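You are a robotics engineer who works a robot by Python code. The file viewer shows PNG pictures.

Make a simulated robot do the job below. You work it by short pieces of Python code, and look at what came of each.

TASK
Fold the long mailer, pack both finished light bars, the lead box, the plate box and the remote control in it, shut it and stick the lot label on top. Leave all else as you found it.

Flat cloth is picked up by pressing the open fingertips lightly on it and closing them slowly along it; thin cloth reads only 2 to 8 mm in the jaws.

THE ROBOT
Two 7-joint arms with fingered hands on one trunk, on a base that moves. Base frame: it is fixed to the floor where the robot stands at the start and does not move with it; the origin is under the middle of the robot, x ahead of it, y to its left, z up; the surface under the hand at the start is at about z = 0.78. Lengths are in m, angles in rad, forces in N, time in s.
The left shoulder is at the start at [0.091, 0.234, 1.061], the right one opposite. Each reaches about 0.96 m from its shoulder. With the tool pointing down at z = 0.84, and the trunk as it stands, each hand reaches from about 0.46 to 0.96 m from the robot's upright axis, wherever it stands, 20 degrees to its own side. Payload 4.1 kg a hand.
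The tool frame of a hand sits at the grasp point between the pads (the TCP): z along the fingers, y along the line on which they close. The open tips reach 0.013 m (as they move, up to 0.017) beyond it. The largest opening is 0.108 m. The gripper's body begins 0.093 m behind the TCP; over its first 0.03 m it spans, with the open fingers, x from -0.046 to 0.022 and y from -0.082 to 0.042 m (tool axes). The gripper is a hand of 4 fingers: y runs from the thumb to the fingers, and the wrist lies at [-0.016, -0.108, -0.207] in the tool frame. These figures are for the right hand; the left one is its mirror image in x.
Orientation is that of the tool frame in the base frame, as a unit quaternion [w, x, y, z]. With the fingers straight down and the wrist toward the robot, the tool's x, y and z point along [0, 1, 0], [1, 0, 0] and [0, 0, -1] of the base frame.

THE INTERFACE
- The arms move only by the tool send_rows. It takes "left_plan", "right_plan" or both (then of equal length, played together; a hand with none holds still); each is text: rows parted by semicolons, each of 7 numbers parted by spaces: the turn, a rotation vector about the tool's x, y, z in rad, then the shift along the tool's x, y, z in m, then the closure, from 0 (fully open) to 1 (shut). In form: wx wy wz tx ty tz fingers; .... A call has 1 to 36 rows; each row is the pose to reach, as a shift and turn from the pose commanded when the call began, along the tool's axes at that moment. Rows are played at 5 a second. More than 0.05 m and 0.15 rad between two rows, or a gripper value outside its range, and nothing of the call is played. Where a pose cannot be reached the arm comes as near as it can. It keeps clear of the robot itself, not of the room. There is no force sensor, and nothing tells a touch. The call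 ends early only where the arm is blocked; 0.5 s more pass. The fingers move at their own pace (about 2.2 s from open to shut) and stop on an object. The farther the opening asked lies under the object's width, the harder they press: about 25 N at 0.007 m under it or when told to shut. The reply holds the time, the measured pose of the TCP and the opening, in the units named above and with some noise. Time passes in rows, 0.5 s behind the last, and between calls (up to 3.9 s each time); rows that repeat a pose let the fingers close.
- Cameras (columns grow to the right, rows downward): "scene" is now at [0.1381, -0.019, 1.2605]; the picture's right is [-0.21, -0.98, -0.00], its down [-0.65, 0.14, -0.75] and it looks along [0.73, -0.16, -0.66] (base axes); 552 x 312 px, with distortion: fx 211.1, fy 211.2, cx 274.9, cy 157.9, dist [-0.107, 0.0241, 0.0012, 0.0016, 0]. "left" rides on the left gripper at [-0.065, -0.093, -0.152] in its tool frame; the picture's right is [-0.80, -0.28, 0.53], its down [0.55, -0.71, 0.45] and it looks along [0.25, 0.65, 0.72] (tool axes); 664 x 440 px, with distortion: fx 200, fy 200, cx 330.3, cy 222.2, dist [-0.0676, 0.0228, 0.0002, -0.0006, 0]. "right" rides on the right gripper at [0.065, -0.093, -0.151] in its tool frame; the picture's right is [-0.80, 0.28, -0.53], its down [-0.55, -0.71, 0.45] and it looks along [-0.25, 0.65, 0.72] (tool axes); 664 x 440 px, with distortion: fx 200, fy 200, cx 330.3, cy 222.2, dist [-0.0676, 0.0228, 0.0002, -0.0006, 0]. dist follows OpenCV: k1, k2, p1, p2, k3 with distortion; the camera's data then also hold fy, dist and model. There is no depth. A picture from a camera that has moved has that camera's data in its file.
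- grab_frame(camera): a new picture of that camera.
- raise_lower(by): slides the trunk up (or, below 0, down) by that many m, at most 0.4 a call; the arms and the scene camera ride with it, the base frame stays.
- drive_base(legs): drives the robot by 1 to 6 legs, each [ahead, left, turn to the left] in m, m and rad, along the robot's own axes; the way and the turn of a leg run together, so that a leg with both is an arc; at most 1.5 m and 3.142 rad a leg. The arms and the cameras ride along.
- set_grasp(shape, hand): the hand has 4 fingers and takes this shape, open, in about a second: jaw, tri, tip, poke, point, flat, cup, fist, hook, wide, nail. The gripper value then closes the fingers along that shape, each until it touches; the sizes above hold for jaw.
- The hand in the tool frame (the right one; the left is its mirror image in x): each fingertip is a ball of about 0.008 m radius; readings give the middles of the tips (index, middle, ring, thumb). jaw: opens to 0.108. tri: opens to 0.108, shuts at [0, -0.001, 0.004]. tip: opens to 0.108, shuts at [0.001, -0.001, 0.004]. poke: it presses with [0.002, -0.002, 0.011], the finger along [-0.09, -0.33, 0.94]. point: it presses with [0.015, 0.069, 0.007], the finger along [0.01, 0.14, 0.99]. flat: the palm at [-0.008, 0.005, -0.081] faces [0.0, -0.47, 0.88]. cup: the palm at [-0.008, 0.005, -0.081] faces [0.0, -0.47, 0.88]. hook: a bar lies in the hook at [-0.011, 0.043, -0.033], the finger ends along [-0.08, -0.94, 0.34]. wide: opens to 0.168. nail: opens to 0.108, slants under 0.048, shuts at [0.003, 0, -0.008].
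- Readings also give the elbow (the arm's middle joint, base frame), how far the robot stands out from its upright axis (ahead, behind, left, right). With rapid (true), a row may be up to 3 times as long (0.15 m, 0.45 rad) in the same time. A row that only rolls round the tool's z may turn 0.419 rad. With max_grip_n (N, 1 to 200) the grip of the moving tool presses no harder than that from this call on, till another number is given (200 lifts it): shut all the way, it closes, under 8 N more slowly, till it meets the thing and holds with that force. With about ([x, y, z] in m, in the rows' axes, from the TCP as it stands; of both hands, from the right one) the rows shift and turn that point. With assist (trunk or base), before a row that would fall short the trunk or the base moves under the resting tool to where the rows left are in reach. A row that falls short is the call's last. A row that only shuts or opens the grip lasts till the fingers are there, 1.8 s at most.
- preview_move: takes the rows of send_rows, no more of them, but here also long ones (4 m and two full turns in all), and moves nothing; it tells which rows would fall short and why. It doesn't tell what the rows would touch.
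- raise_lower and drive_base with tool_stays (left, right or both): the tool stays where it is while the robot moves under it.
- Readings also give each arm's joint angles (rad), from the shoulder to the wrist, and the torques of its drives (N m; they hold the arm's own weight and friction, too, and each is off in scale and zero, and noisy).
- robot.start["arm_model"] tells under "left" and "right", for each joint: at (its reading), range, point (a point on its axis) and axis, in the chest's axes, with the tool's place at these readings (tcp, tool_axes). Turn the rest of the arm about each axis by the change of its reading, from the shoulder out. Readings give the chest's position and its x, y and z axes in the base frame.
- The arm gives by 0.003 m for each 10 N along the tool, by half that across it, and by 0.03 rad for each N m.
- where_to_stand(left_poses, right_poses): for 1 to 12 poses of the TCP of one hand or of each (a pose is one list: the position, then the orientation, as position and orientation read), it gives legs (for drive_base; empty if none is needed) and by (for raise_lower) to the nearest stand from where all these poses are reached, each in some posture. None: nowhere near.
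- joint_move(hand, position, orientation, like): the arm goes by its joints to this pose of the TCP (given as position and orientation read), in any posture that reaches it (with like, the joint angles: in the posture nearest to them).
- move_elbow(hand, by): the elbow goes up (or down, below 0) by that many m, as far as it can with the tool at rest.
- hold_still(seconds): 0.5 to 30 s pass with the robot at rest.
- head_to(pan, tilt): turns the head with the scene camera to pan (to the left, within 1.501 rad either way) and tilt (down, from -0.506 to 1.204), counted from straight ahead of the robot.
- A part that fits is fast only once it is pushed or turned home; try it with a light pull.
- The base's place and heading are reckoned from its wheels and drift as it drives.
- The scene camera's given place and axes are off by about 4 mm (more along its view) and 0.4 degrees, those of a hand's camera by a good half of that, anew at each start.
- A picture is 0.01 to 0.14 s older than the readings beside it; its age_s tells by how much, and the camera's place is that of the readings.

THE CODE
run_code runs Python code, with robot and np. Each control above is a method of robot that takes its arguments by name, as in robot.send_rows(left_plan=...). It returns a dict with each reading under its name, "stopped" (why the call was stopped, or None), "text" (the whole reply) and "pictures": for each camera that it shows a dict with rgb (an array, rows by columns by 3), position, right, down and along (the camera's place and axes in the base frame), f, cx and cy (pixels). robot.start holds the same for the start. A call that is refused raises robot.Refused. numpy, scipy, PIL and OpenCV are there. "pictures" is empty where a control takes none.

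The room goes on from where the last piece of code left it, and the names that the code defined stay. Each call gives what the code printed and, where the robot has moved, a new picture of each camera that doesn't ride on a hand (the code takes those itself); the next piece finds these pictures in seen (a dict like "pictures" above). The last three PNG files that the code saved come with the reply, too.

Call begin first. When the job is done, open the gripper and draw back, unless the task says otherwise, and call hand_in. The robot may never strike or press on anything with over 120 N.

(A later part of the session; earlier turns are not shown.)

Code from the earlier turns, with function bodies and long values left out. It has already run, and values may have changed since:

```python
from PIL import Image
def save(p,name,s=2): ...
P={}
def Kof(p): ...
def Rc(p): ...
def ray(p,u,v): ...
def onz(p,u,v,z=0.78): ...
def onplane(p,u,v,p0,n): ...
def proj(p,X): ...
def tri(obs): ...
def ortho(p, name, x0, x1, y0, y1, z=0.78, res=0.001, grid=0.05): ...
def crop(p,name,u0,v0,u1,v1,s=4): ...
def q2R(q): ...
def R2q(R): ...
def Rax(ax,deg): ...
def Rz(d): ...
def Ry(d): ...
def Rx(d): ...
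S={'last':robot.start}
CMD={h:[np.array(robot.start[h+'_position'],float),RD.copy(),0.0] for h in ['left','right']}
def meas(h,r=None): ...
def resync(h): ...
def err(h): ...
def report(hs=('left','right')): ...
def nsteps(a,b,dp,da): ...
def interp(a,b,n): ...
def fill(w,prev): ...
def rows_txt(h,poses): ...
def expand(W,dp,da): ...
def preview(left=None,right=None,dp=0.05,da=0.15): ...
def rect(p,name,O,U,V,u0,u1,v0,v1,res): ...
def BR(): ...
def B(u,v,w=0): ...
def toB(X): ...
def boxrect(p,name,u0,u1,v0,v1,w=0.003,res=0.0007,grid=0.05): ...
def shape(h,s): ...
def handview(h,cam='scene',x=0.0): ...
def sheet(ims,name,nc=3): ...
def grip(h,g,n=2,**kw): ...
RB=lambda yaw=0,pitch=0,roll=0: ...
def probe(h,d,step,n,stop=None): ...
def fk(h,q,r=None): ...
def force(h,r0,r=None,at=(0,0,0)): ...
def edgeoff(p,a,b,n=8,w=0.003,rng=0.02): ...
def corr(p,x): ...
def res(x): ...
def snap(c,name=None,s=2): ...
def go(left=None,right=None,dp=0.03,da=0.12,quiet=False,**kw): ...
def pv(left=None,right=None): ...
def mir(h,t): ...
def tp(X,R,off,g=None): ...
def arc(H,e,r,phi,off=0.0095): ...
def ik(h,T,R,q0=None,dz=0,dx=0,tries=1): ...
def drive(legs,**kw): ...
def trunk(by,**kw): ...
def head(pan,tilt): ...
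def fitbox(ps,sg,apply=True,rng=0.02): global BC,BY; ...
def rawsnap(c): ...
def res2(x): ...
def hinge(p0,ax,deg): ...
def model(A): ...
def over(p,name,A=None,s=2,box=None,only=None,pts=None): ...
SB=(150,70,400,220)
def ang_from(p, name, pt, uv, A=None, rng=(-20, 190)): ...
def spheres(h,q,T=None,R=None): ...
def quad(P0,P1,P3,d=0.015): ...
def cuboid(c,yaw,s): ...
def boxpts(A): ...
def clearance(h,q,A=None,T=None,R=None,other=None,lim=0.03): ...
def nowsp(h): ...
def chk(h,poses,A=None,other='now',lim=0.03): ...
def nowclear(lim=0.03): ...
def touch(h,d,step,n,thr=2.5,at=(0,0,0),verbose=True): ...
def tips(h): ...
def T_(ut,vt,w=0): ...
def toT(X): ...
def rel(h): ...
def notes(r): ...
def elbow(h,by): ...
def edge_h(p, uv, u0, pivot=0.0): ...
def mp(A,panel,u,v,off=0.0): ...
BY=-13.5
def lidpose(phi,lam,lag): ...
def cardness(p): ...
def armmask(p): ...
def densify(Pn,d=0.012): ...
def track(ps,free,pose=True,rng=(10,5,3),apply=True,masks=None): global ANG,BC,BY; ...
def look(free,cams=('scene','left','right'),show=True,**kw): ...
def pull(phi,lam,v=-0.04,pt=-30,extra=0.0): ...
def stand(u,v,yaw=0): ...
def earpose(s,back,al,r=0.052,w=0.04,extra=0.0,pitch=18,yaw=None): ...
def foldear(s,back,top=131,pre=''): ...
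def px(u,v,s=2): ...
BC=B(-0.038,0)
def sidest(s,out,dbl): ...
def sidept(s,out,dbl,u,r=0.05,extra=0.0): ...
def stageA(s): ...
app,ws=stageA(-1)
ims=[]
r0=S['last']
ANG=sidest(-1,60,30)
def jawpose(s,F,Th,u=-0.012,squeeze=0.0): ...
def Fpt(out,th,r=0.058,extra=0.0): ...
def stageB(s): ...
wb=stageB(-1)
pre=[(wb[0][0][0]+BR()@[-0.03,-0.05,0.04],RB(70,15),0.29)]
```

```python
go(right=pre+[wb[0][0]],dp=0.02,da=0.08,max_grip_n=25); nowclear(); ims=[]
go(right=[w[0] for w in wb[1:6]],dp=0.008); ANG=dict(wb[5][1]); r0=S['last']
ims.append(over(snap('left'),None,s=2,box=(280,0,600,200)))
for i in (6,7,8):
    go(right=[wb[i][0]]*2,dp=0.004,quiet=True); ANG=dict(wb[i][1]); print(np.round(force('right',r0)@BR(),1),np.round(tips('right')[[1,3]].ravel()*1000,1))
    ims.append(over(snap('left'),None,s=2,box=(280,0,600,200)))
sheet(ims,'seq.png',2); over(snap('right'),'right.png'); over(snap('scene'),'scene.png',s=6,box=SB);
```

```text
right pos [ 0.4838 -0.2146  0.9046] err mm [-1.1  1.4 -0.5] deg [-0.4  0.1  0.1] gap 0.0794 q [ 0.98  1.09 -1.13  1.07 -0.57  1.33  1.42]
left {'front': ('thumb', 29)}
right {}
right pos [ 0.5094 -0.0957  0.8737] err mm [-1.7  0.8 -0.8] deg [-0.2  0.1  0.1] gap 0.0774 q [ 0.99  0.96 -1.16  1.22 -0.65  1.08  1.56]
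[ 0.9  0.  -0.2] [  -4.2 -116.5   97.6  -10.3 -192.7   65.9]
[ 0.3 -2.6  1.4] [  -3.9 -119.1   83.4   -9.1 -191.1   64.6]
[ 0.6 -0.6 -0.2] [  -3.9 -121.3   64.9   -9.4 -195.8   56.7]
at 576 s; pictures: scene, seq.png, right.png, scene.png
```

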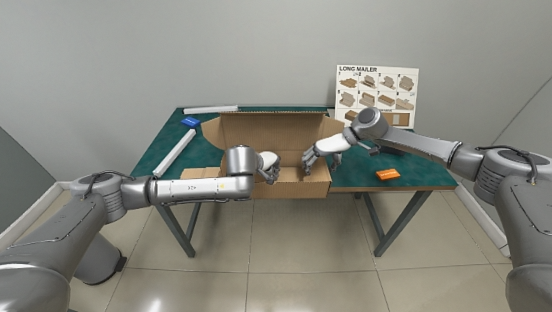

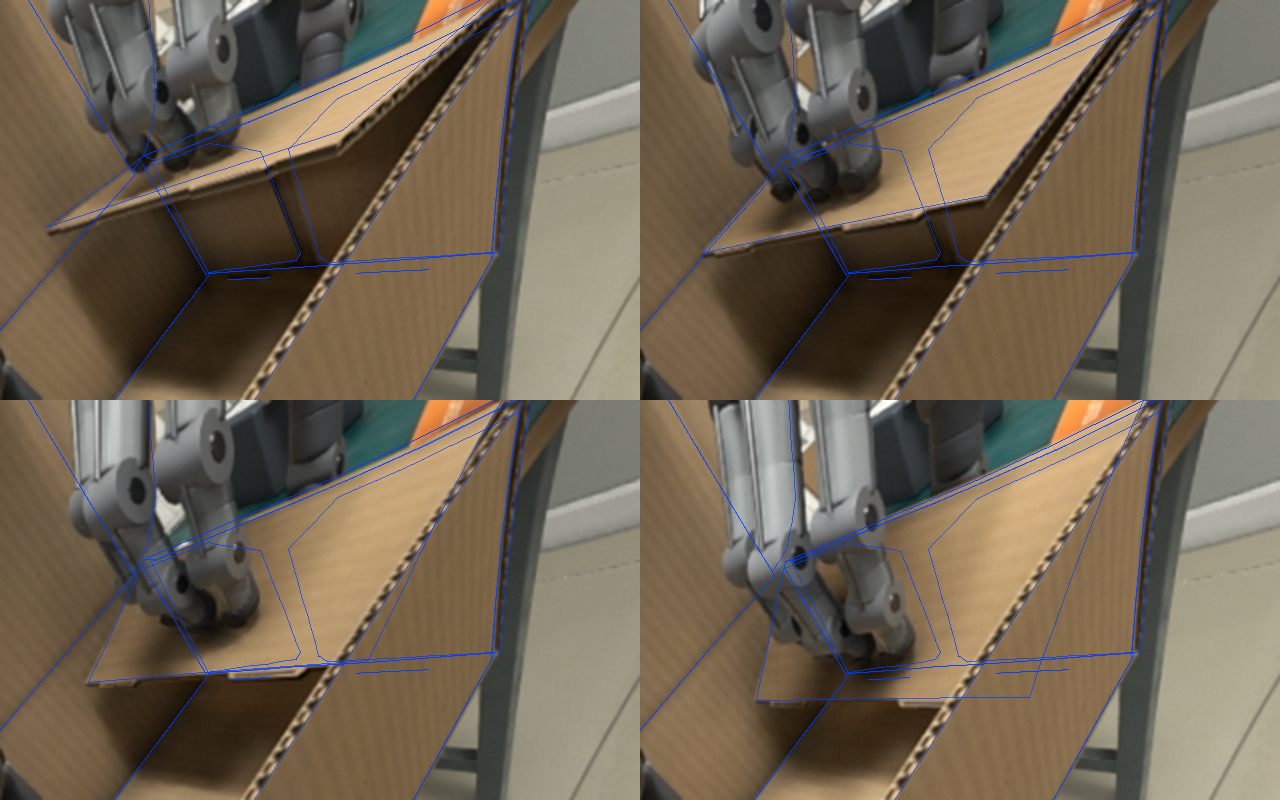

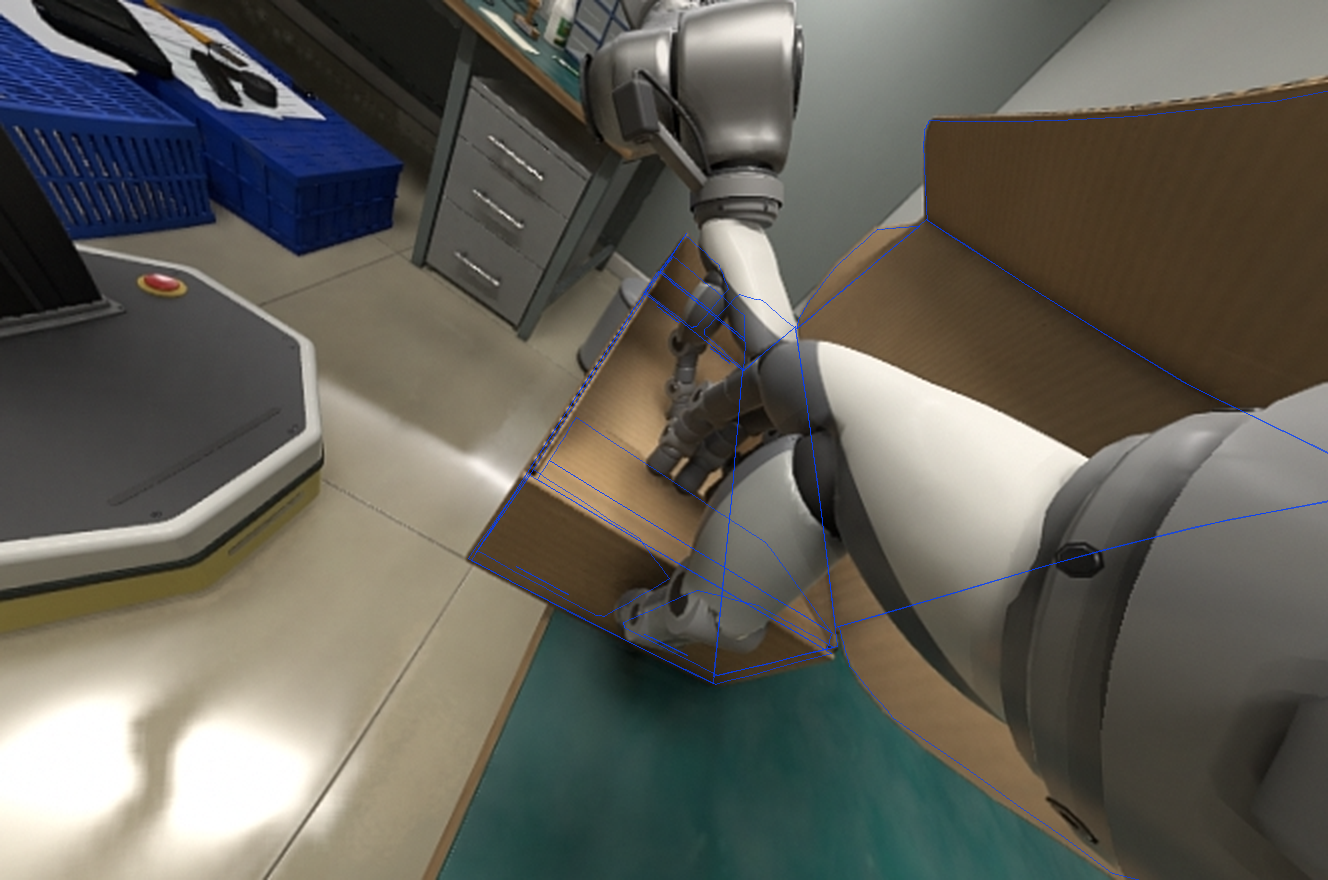

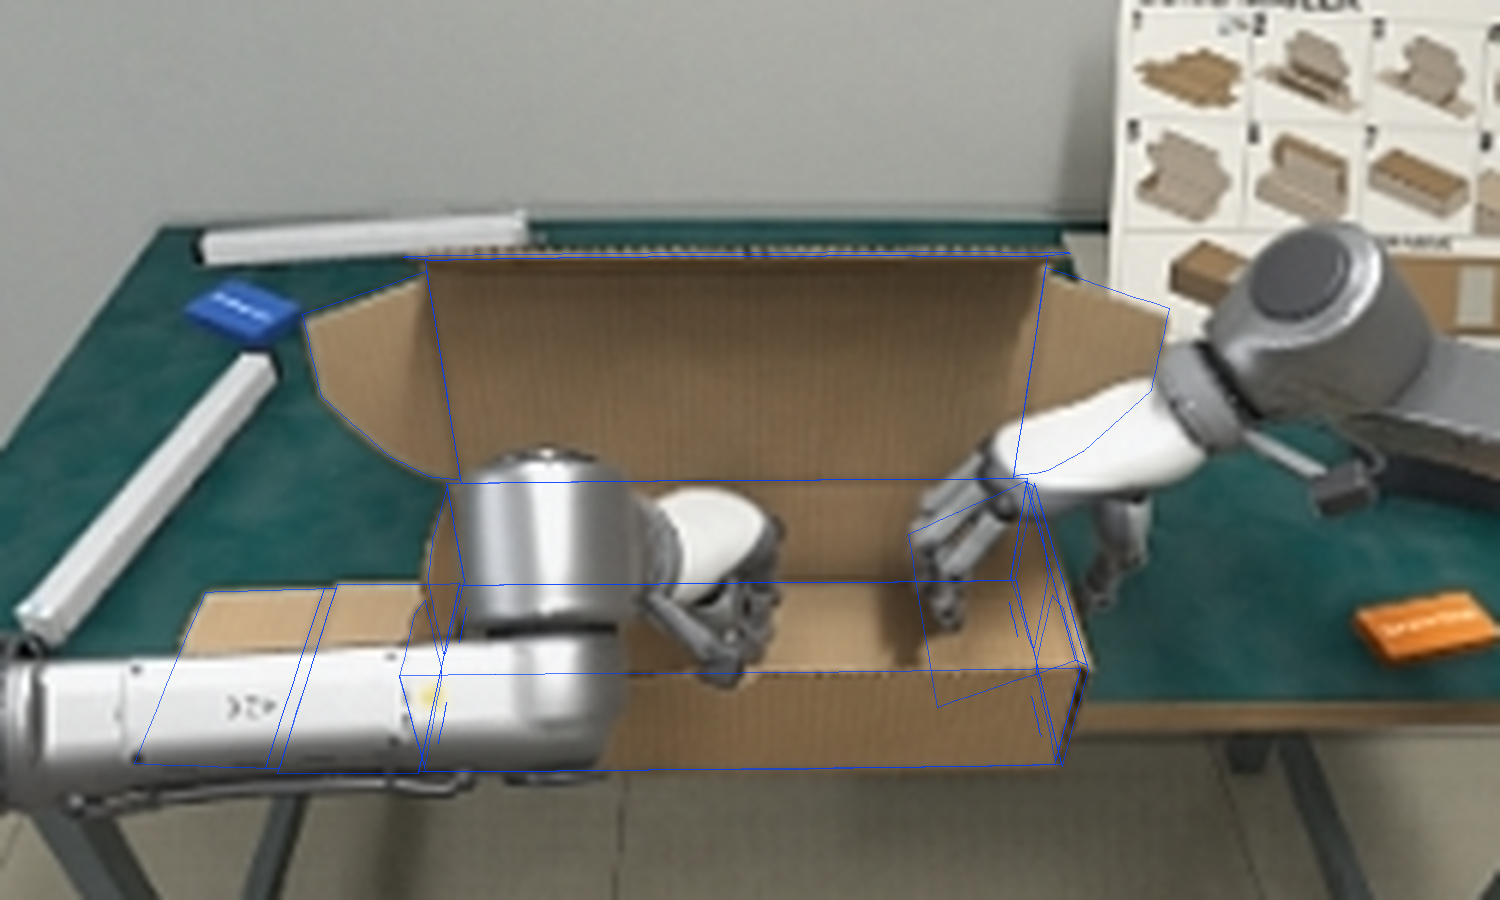

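```python
import inspect
print(ANG,BC,BY)
for i,w in enumerate(wb): print(i,np.round(toB(w[0][0]),4),w[0][2],w[1:] )
report()
```

```text
{'front': 89.5, 'tuck': np.float64(62.65066285376467), 'back': np.float64(87.02081029243081), 'lid': np.float64(-0.3025049476010577), 'beL': 89, 'feL': 89, 'beR': 89, 'feR': 89, 'outR': 90, 'spR': 60.0, 'inR': 60.0} [0.5592 0.0673 0.78  ] -12.35802018698891
0 [-0.012  -0.2926  0.1251] 0.2897196261682243 ({'front': 89.5, 'tuck': np.float64(62.65066285376467), 'back': np.float64(87.02081029243081), 'lid': np.float64(-0.3025049476010577), 'beL': 89, 'feL': 89, 'beR': 89, 'feR': 89, 'outR': 62, 'spR': 16.5, 'inR': 16.5},)
1 [-0.012  -0.2727  0.1234] 0.2897196261682243 ({'front': 89.5, 'tuck': np.float64(62.65066285376467), 'back': np.float64(87.02081029243081), 'lid': np.float64(-0.3025049476010577), 'beL': 89, 'feL': 89, 'beR': 89, 'feR': 89, 'outR': 62, 'spR': 16.5, 'inR': 16.5},)
2 [-0.012  -0.2354  0.1296] 0.2897196261682243 ({'front': 89.5, 'tuck': np.float64(62.65066285376467), 'back': np.float64(87.02081029243081), 'lid': np.float64(-0.3025049476010577), 'beL': 89, 'feL': 89, 'beR': 89, 'feR': 89, 'outR': 76, 'spR': 18.0, 'inR': 18.0},)
3 [-0.012  -0.1971  0.1253] 0.2897196261682243 ({'front': 89.5, 'tuck': np.float64(62.65066285376467), 'back': np.float64(87.02081029243081), 'lid': np.float64(-0.3025049476010577), 'beL': 89, 'feL': 89, 'beR': 89, 'feR': 89, 'outR': 90, 'spR': 20.0, 'inR': 20.0},)
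4 [-0.012  -0.1811  0.1122] 0.2897196261682243 ({'front': 89.5, 'tuck': np.float64(62.65066285376467), 'back': np.float64(87.02081029243081), 'lid': np.float64(-0.3025049476010577), 'beL': 89, 'feL': 89, 'beR': 89, 'feR': 89, 'outR': 90, 'spR': 30.0, 'inR': 30.0},)
5 [-0.012  -0.1703  0.0945] 0.2897196261682243 ({'front': 89.5, 'tuck': np.float64(62.65066285376467), 'back': np.float64(87.02081029243081), 'lid': np.float64(-0.3025049476010577), 'beL': 89, 'feL': 89, 'beR': 89, 'feR': 89, 'outR': 90, 'spR': 40.0, 'inR': 40.0},)
6 [-0.012  -0.1588  0.0855] 0.39225174126253215 ({'front': 89.5, 'tuck': np.float64(62.65066285376467), 'back': np.float64(87.02081029243081), 'lid': np.float64(-0.3025049476010577), 'beL': 89, 'feL': 89, 'beR': 89, 'feR': 89, 'outR': 90, 'spR': 45.0, 'inR': 45.0},)
7 [-0.012  -0.1578  0.0756] 0.41983108264499525 ({'front': 89.5, 'tuck': np.float64(62.65066285376467), 'back': np.float64(87.02081029243081), 'lid': np.float64(-0.3025049476010577), 'beL': 89, 'feL': 89, 'beR': 89, 'feR': 89, 'outR': 90, 'spR': 52.5, 'inR': 52.5},)
8 [-0.012  -0.1588  0.0648] 0.4654393710454733 ({'front': 89.5, 'tuck': np.float64(62.65066285376467), 'back': np.float64(87.02081029243081), 'lid': np.float64(-0.3025049476010577), 'beL': 89, 'feL': 89, 'beR': 89, 'feR': 89, 'outR': 90, 'spR': 60.0, 'inR': 60.0},)
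9 [-0.012  -0.162   0.0531] 0.5342825828230622 ({'front': 89.5, 'tuck': np.float64(62.65066285376467), 'back': np.float64(87.02081029243081), 'lid': np.float64(-0.3025049476010577), 'beL': 89, 'feL': 89, 'beR': 89, 'feR': 89, 'outR': 90, 'spR': 67.5, 'inR': 67.5},)
10 [-0.012  -0.167   0.0415] 0.6298565456590864 ({'front': 89.5, 'tuck': np.float64(62.65066285376467), 'back': np.float64(87.02081029243081), 'lid': np.float64(-0.3025049476010577), 'beL': 89, 'feL': 89, 'beR': 89, 'feR': 89, 'outR': 90, 'spR': 75.0, 'inR': 75.0},)
11 [-0.012  -0.1721  0.0343] 0.7243331037686341 ({'front': 89.5, 'tuck': np.float64(62.65066285376467), 'back': np.float64(87.02081029243081), 'lid': np.float64(-0.3025049476010577), 'beL': 89, 'feL': 89, 'beR': 89, 'feR': 89, 'outR': 90, 'spR': 81.0, 'inR': 81.0},)
12 [-0.012  -0.1767  0.0305] 0.8129659643402533 ({'front': 89.5, 'tuck': np.float64(62.65066285376467), 'back': np.float64(87.02081029243081), 'lid': np.float64(-0.3025049476010577), 'beL': 89, 'feL': 89, 'beR': 89, 'feR': 89, 'outR': 90, 'spR': 86.0, 'inR': 86.0},)
13 [-0.012  -0.1806  0.0287] 0.8878087483188699 ({'front': 89.5, 'tuck': np.float64(62.65066285376467), 'back': np.float64(87.02081029243081), 'lid': np.float64(-0.3025049476010577), 'beL': 89, 'feL': 89, 'beR': 89, 'feR': 89, 'outR': 90, 'spR': 90.0, 'inR': 90.0},)
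left pos [0.5627 0.0683 0.7953] err mm [0.2 0.5 8.3] deg [-0.3 -0.3 -0.1] gap 0.0 q [ 0.99  0.65 -1.31  1.83  0.41 -0.98  1.11]
right pos [ 0.5125 -0.0841  0.844 ] err mm [-1.   1.2 -0.8] deg [-0.2  0.  -0.2] gap 0.0584 q [ 1.11  0.94 -1.3   1.25 -0.83  1.    1.72]
at 576 s; pictures: none, as the robot has not moved
```

```python
for i in (9,10,11):
    go(right=[wb[i][0]]*2,dp=0.004)
ANG.update(wb[11][1])
ps=look(None)
```

```text
right pos [ 0.5113 -0.0879  0.8333] err mm [-1.5  0.5  0.2] deg [-0.3 -0.2  0.1] gap 0.0474 q [ 1.13  0.93 -1.34  1.25 -0.89  1.    1.75]
right pos [ 0.5104 -0.0938  0.8207] err mm [-1.4 -0.5 -0.8] deg [-0.4 -0.1  0.2] gap 0.0354 q [ 1.12  0.93 -1.35  1.23 -0.89  1.    1.74]
right pos [ 0.5098 -0.0987  0.815 ] err mm [-0.9 -0.4  0.7] deg [-0.2 -0.4  0.2] gap 0.028 q [ 1.1   0.93 -1.34  1.22 -0.88  1.    1.71]
at 580 s; pictures: scene, scene.png, left.png, right.png
```

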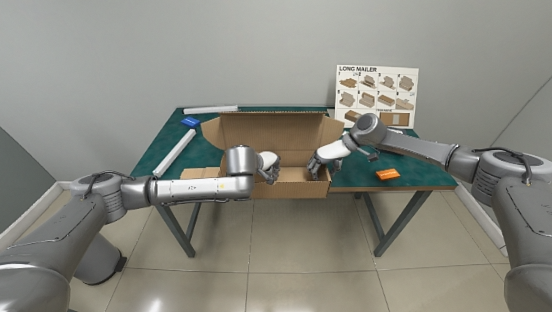

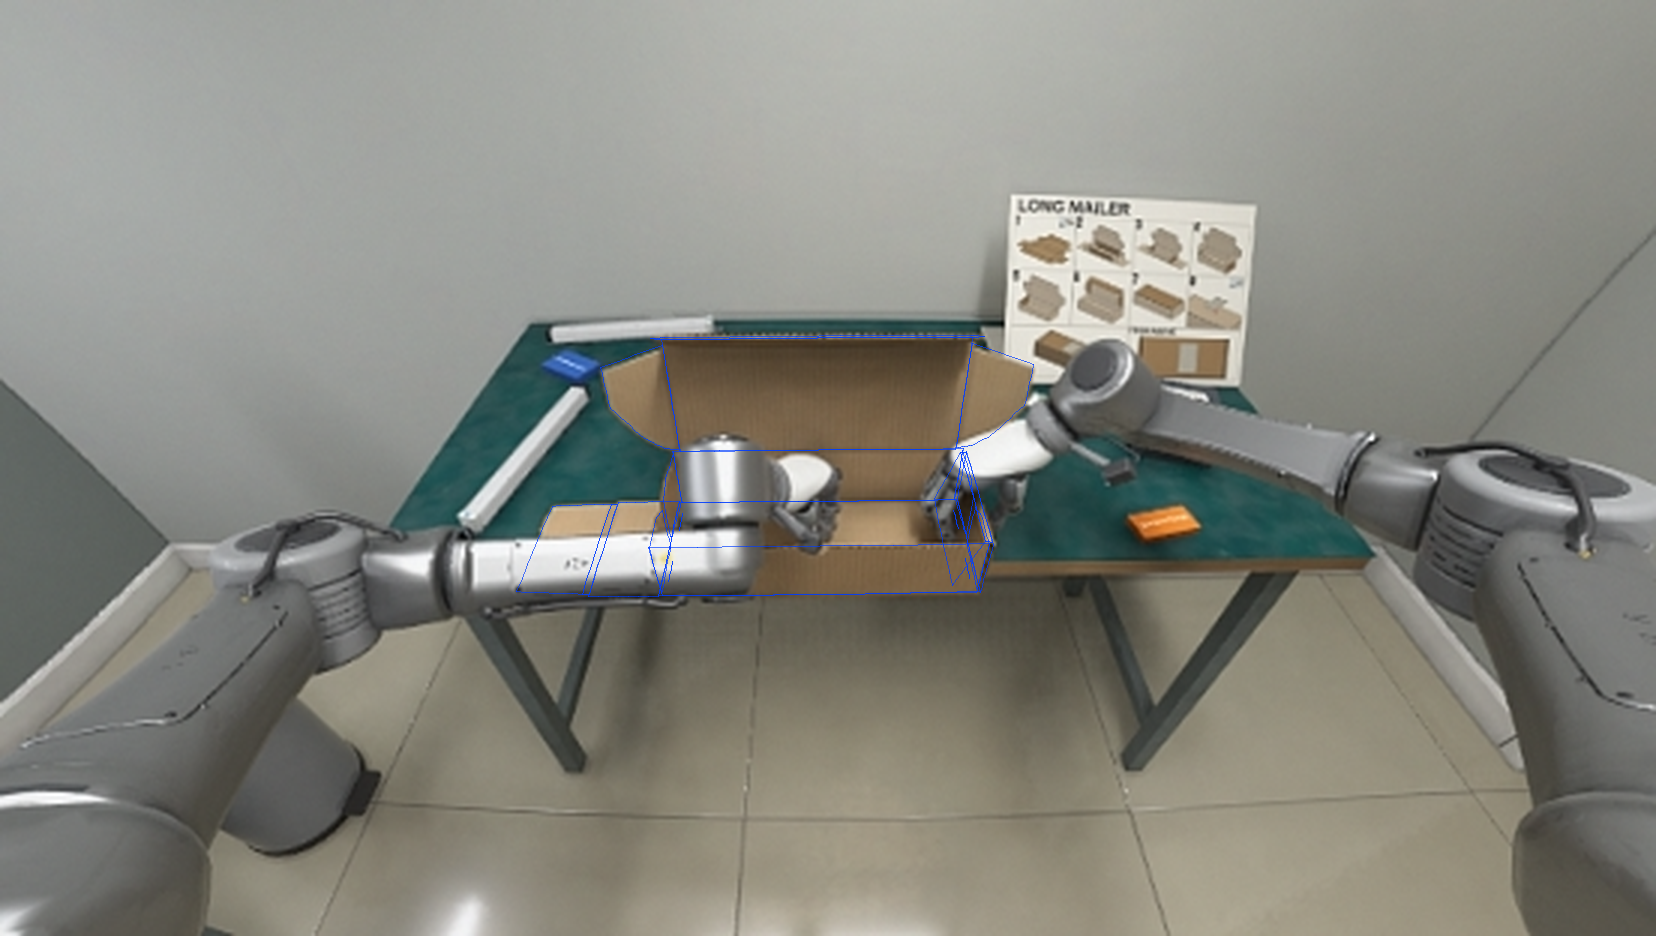

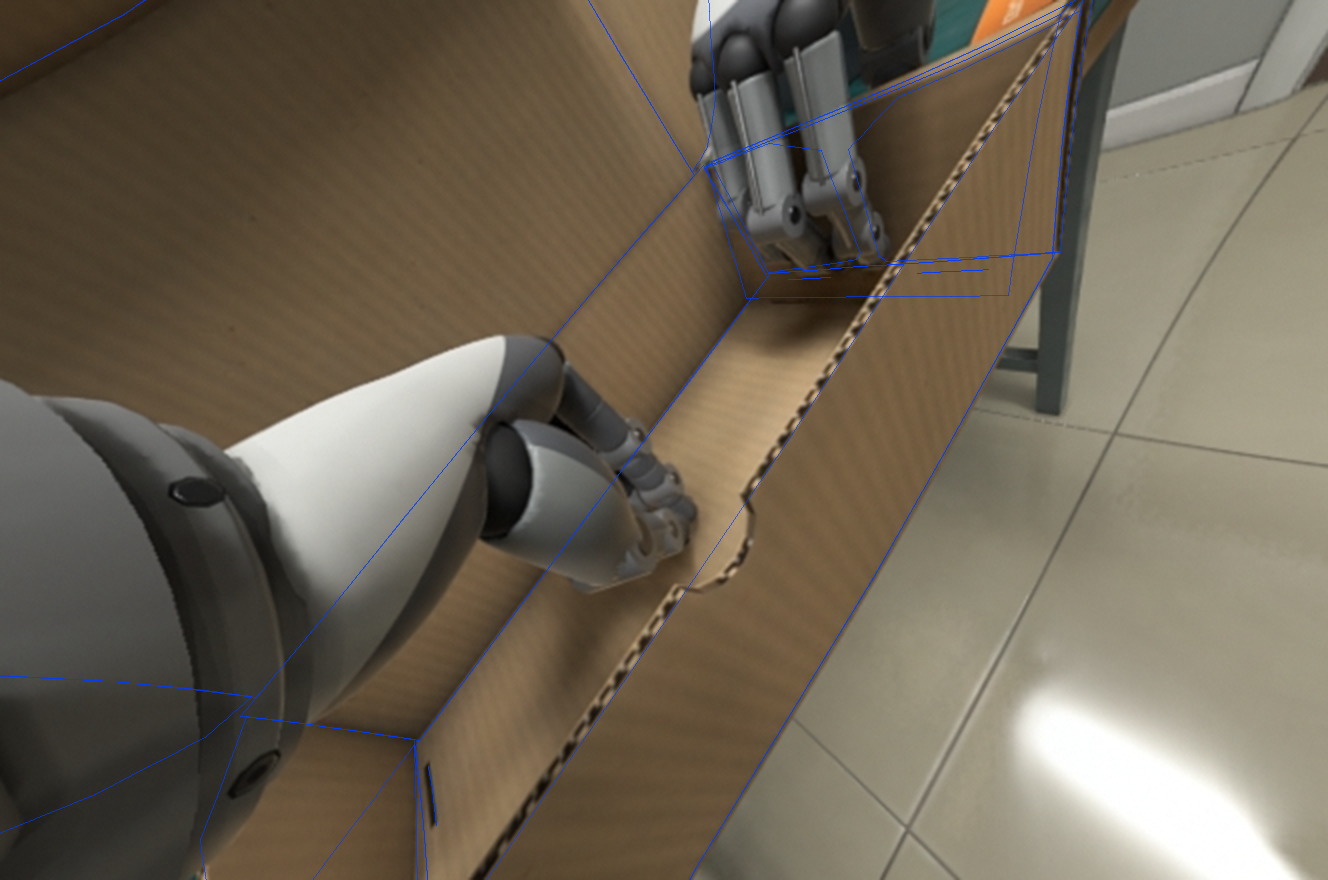

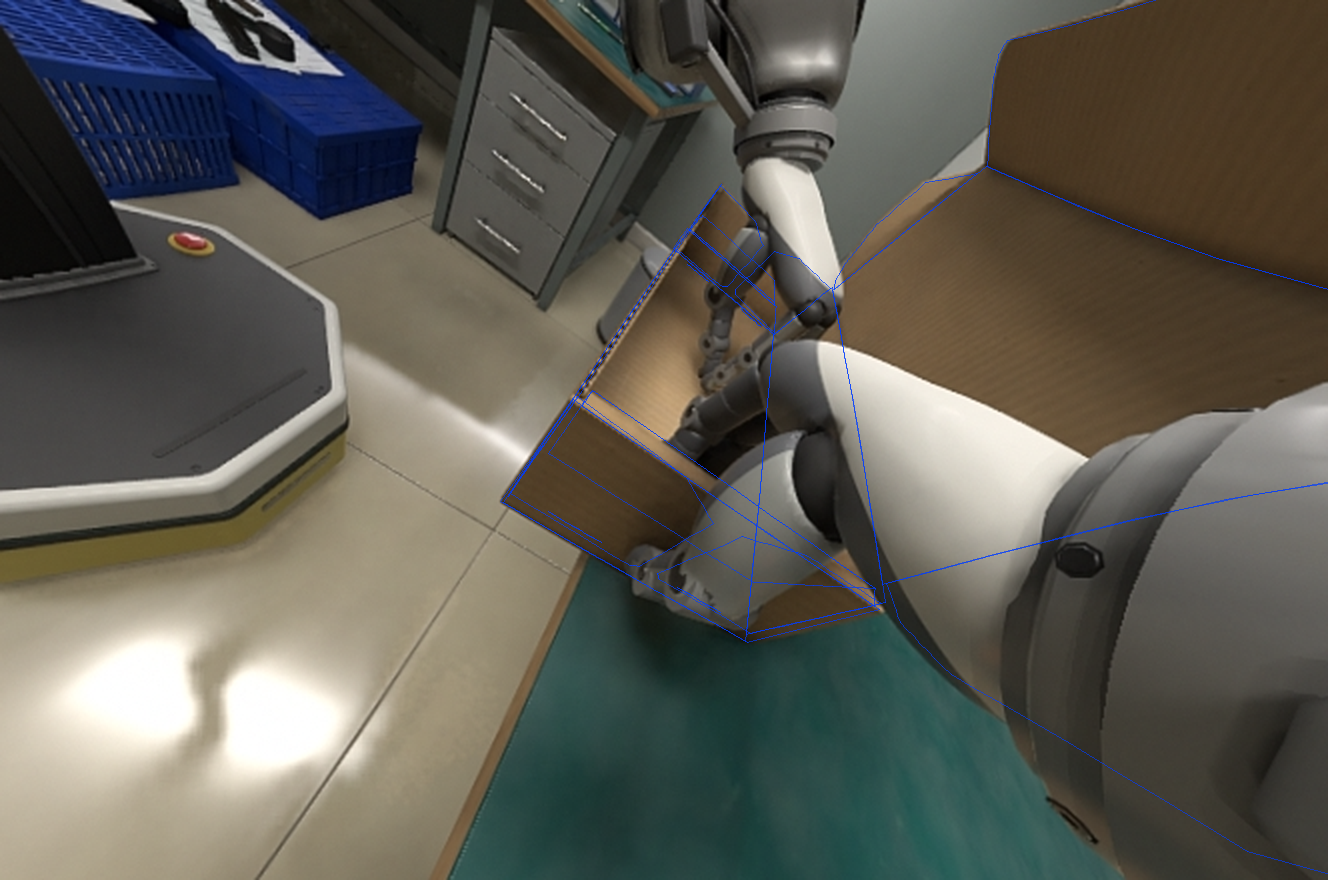

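```python
for i in (12,13):
    go(right=[wb[i][0]]*2,dp=0.003)
grip('right',1.0,max_grip_n=25)
report(['right'])
ANG.update(wb[13][1])
p=snap('left'); crop(p,(320,40,560,220),'c1.png',5) if False else None
im=over(p,'c1.png',s=5,box=(320,20,560,200))
Image.fromarray(p['rgb']).crop((320,20,560,200)).resize((1200,900),Image.LANCZOS).save('c2.png')
```

```text
right pos [ 0.509  -0.1009  0.8131] err mm [-0.7  1.9  2.6] deg [ 0.2 -0.3  0.3] gap 0.0247 q [ 1.11  0.93 -1.35  1.22 -0.89  1.    1.71]
right pos [ 0.5084 -0.1008  0.814 ] err mm [-0.5  5.8  5.3] deg [ 0.3 -0.2  0.2] gap 0.0229 q [ 1.13  0.93 -1.37  1.22 -0.92  1.    1.74]
right pos [ 0.5088 -0.1017  0.8131] err mm [-0.1  4.9  4.4] deg [ 0.3 -0.2  0.2] gap 0.0219 q [ 1.13  0.93 -1.37  1.22 -0.91  1.    1.74]
at 583 s; pictures: scene, c1.png, c2.png
```

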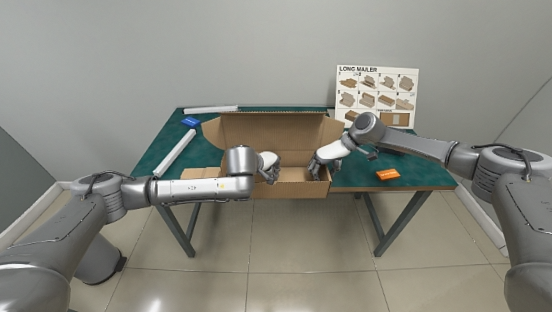

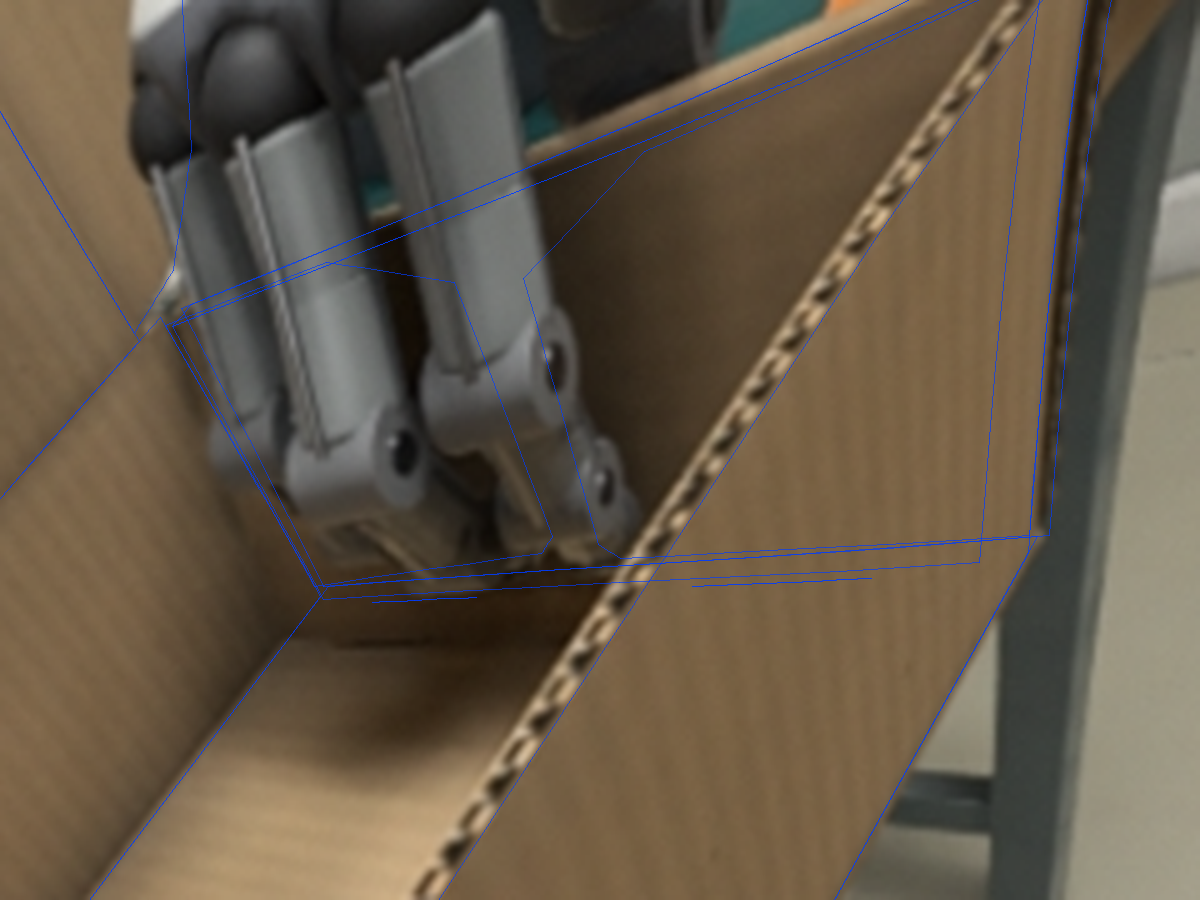

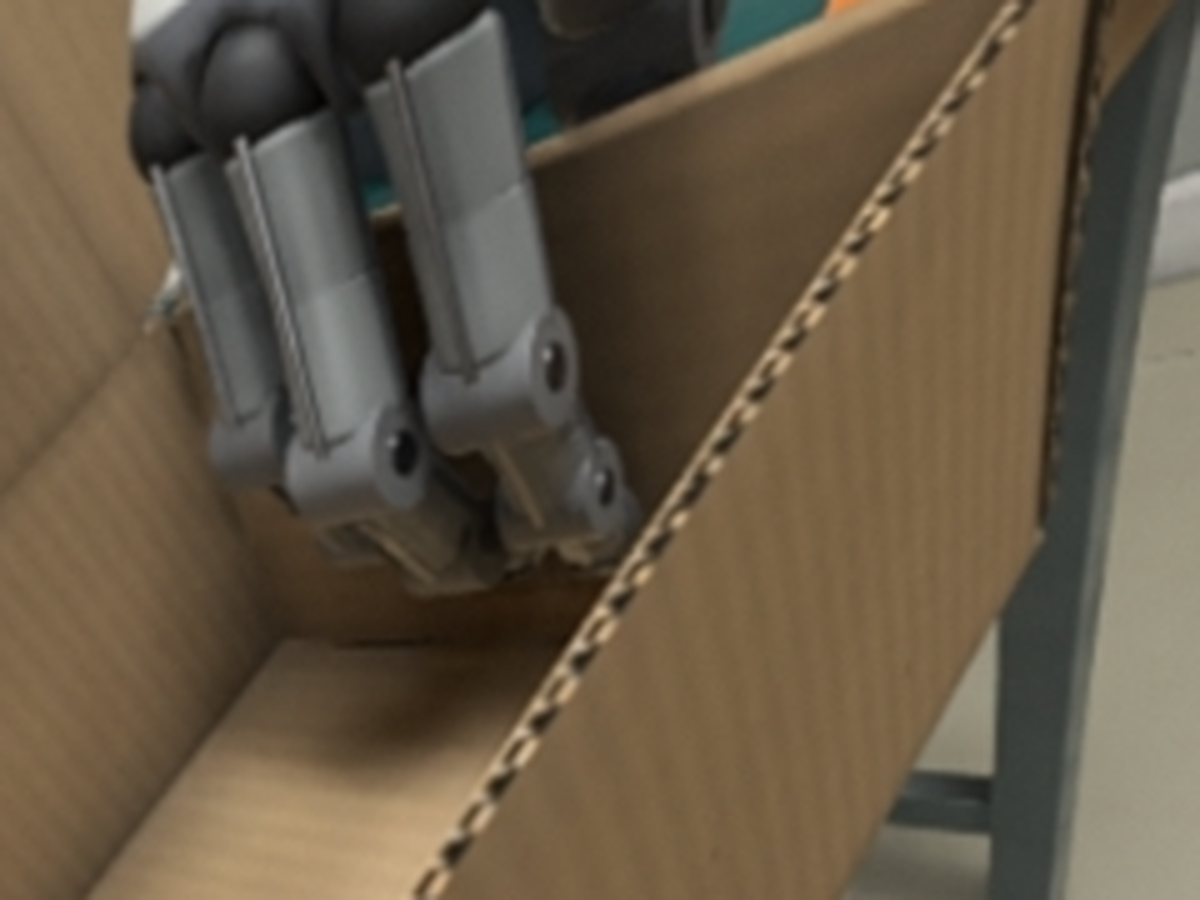

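```python
p=P['left']
for (a,b) in [(285,640),(330,645),(430,645),(560,645)]:
    u,v=(a+0.5)/5-0.5+320,(b+0.5)/5-0.5+20
    print(np.round(toB(onz(p,u,v,0.783))*1000,1))
print(np.round(tips('right')*1000,1))
print(S['last']['text'])
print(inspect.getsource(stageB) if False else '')
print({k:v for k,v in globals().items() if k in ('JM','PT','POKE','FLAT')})
M=model(ANG); print(np.round(M['inR'][1]*1000,1)); print(np.round(M['outR'][1]*1000,1))
```

```text
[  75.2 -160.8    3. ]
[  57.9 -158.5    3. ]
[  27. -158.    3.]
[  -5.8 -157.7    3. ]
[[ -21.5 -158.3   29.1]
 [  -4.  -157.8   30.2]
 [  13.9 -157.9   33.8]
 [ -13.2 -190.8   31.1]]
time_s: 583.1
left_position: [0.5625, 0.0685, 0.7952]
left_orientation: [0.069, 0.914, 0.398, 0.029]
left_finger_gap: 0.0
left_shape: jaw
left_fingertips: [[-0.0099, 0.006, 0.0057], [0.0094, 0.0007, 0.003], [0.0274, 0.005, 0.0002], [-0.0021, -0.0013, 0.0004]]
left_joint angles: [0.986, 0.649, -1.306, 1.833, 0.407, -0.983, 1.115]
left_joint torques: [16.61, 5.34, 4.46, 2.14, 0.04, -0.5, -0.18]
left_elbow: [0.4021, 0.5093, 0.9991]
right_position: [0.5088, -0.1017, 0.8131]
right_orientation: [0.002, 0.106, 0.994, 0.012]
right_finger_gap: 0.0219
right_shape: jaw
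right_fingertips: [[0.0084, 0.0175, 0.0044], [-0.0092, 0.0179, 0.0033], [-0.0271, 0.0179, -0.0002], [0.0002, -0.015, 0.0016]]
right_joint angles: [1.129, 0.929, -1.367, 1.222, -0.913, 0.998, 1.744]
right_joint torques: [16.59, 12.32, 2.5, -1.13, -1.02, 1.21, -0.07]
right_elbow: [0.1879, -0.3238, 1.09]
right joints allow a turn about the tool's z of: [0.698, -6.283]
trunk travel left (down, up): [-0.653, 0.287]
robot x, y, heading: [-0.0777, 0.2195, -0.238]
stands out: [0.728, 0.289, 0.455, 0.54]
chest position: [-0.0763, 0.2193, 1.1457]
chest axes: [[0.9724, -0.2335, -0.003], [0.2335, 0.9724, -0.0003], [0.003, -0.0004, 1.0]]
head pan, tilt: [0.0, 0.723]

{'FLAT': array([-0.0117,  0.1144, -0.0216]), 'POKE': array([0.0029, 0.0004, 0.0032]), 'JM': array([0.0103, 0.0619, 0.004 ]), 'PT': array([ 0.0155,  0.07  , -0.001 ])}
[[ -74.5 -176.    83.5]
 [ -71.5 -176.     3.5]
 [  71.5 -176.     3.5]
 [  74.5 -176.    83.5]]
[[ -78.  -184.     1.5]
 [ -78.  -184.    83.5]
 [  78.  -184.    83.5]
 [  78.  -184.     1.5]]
at 583 s; pictures: none, as the robot has not moved
```

```python
p0=CMD['right'][0].copy()
for dz in (0.004,0.007,0.010):
    go(right=[(p0+np.array([0,0,dz]),)]*3,quiet=True)
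    print(dz,np.round(err('right')[0]@BR()*1000,1),S['last']['right_finger_gap'],np.round(err('left')[0]@BR()*1000,1))
p=snap('left')
im=over(p,'c1.png',s=5,box=(320,20,560,200))
```

```text
0.004 [0.  2.3 0.2] 0.0202 [-0.2  0.6  8.2]
0.007 [-1.3  2.  -1.6] 0.0178 [-0.3  0.3  8.3]
0.01 [-2.1 -0.  -3.1] 0.0117 [0.6 1.4 9.5]
at 587 s; pictures: scene, c1.png
```

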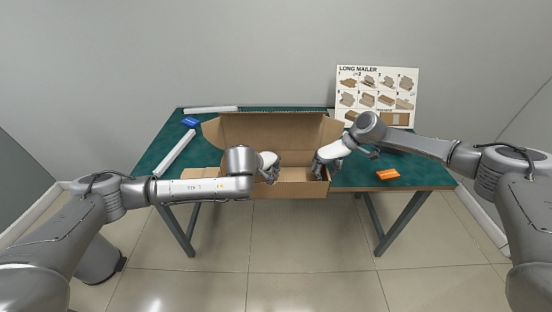

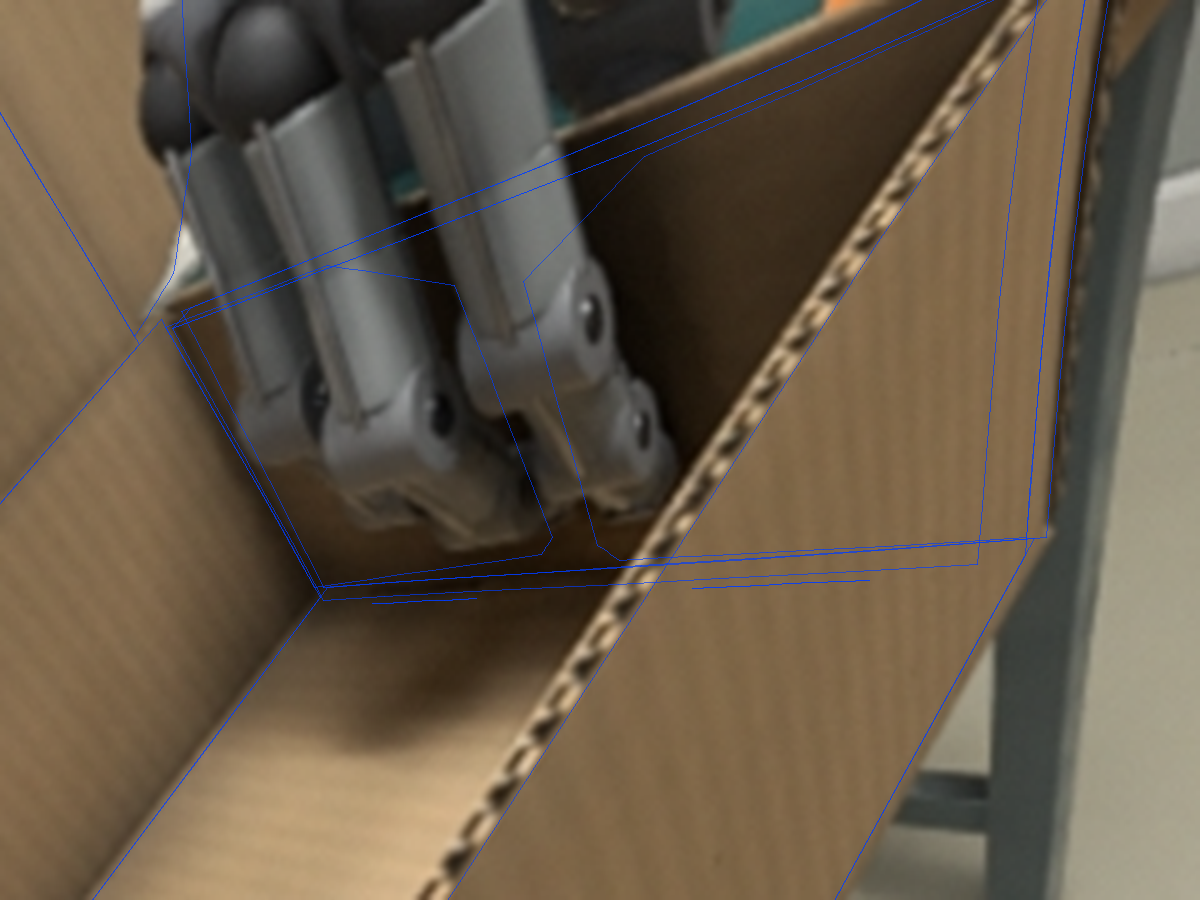

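```python
for dz in (0.007,0.004,0.001):
    go(right=[(p0+np.array([0,0,dz]),)]*3,quiet=True)
    print(dz,np.round(err('right')[0]@BR()*1000,1),S['last']['right_finger_gap'],np.round(err('left')[0]@BR()*1000,1))
go(right=[(p0+np.array([0,0,0.004]),)]*2,quiet=True)
grip('right',0.55)
report(['right'])
p=snap('left')
im=over(p,'c1.png',s=5,box=(320,20,560,200))
Image.fromarray(p['rgb']).crop((320,20,560,200)).resize((1200,900),Image.LANCZOS).save('c2.png')
```

```text
0.007 [-2.2 -0.2 -1.3] 0.01 [-0.2  0.4  8.4]
0.004 [-2.2  0.3  1.4] 0.0091 [-0.4  0.6  8.4]
0.001 [-1.4 -0.4  3.7] 0.0095 [-0.5  0.6  8.2]
right pos [ 0.5074 -0.1061  0.8123] err mm [-1.5  0.5 -0.4] deg [ 0.  -0.1  0.1] gap 0.0484 q [ 1.13  0.93 -1.37  1.23 -0.92  1.    1.75]
at 593 s; pictures: scene, c1.png, c2.png
```

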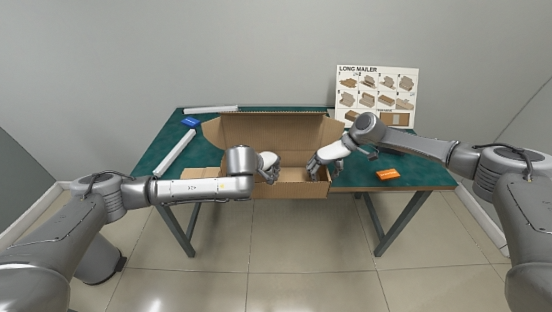

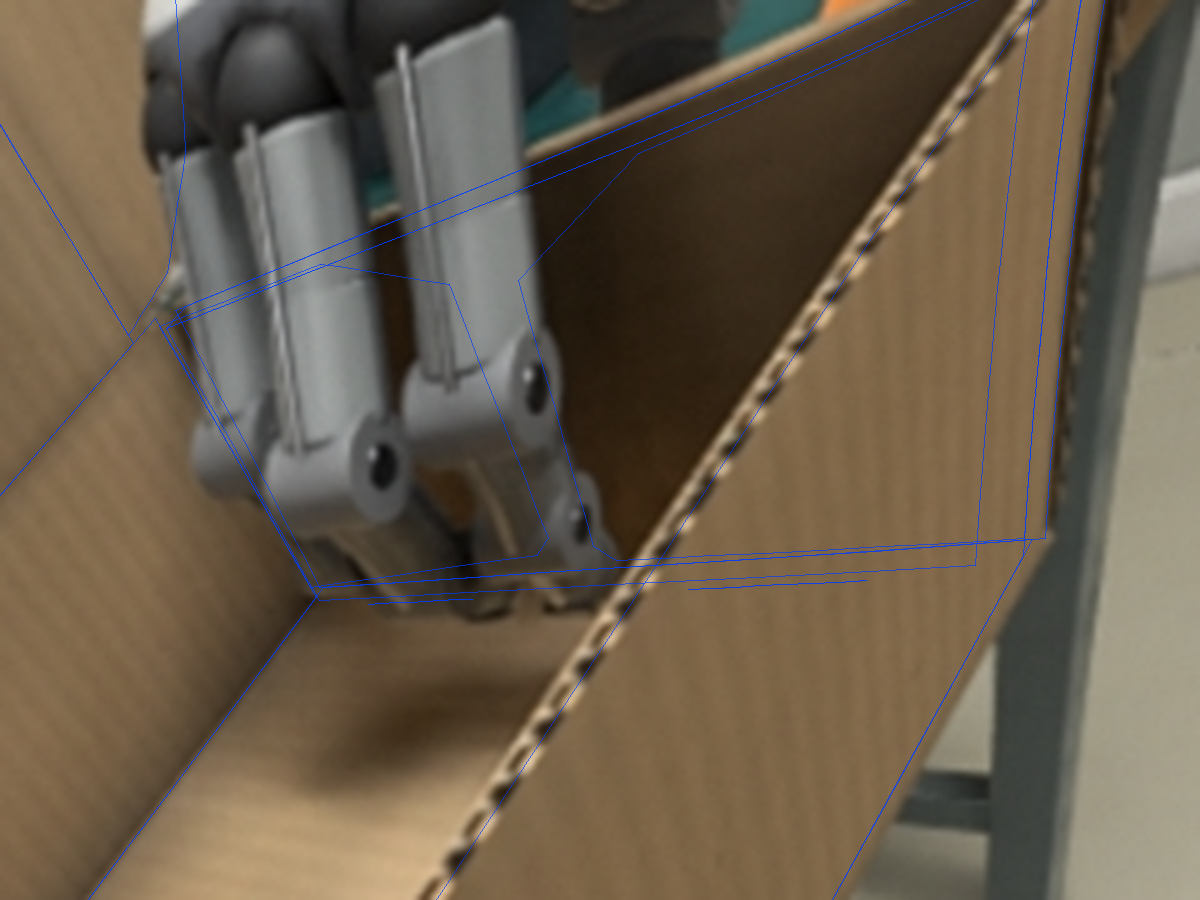

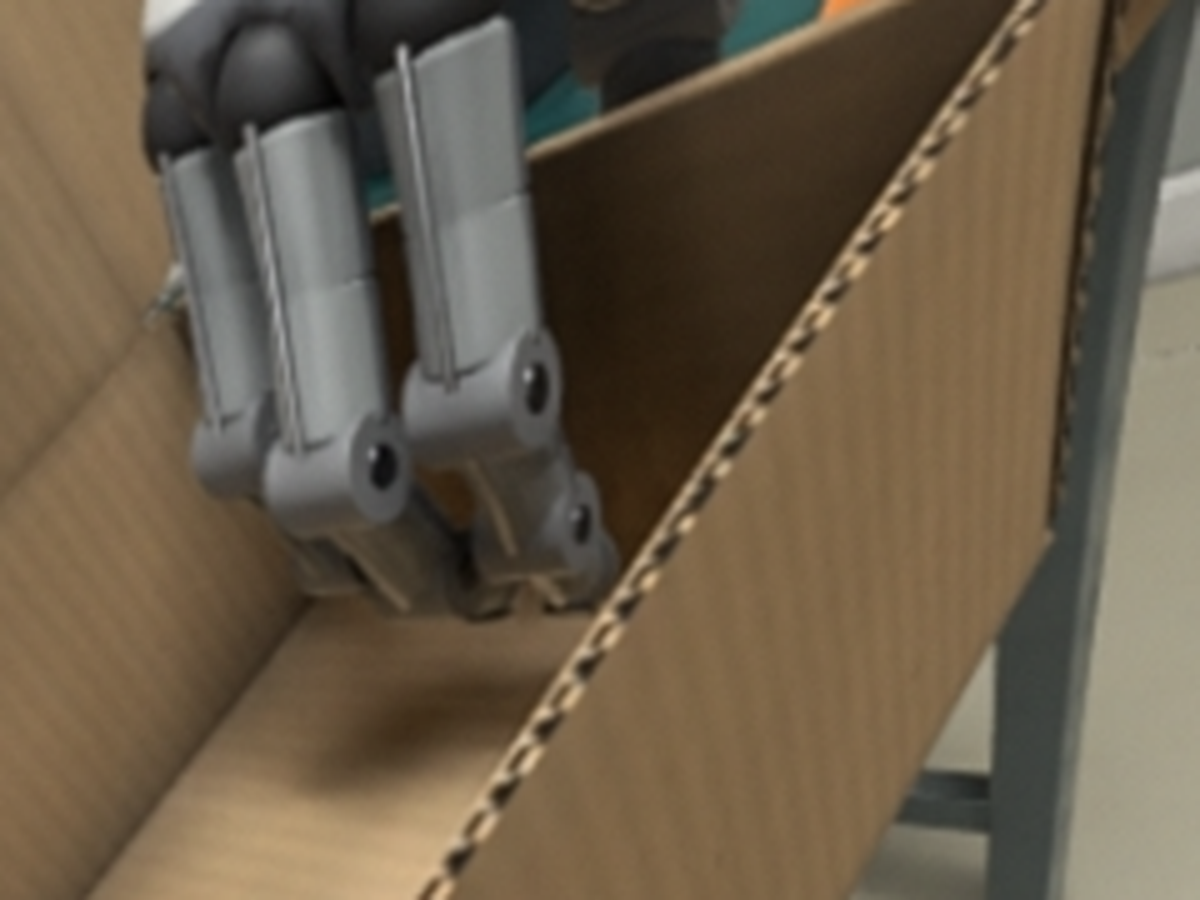

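```python
ANG.update({'outR':90,'spR':90,'inR':90})
out=[(B(-0.02,-0.183,0.06),RB(90,0),0.55),(B(-0.025,-0.195,0.112),RB(85,5),0.55),(B(-0.05,-0.21,0.125),RB(60,10),0.55),(B(-0.06,-0.20,0.13),RB(30,8),0.55)]
chk('right',out)
print(pv(right=out))
```

```text
0 ikerr 0.0 margin 0.98 [ 1.2  1.  -1.4  1.3 -0.9  1.   1.8] {}
1 ikerr 0.0 margin 1.03 [ 1.2  1.1 -1.4  1.4 -0.8  1.   1.8] {}
2 ikerr 0.0 margin 0.80 [ 1.3  1.3 -1.6  1.7 -0.7  0.5  2.1] {}
3 ikerr 0.0 margin 0.33 [ 1.6  1.3 -2.1  2.2  0.3 -0.5  1.5] {}
5 rows: ['every row is in reach']
None
at 593 s; pictures: scene
```

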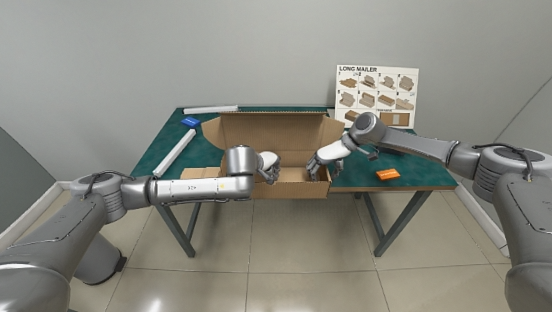

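```python
go(right=out[:3],dp=0.015)
go(right=[(B(-0.05,-0.21,0.125),RB(45,10),1.0)],max_grip_n=15)
ps=look(None)
```

```text
right pos [ 0.4634 -0.1254  0.9046] err mm [-2.   1.8 -0.4] deg [-0.1 -0.2  0.1] gap 0.0482 q [ 1.13  1.3  -1.35  1.7  -1.    0.56  2.33]
right pos [ 0.4643 -0.1253  0.9059] err mm [-1.1  1.9  0.9] deg [-0.1  0.   0.2] gap 0.007 q [ 1.32  1.34 -1.57  1.8  -1.33  0.38  2.9 ]
at 598 s; pictures: scene, scene.png, left.png, right.png
```

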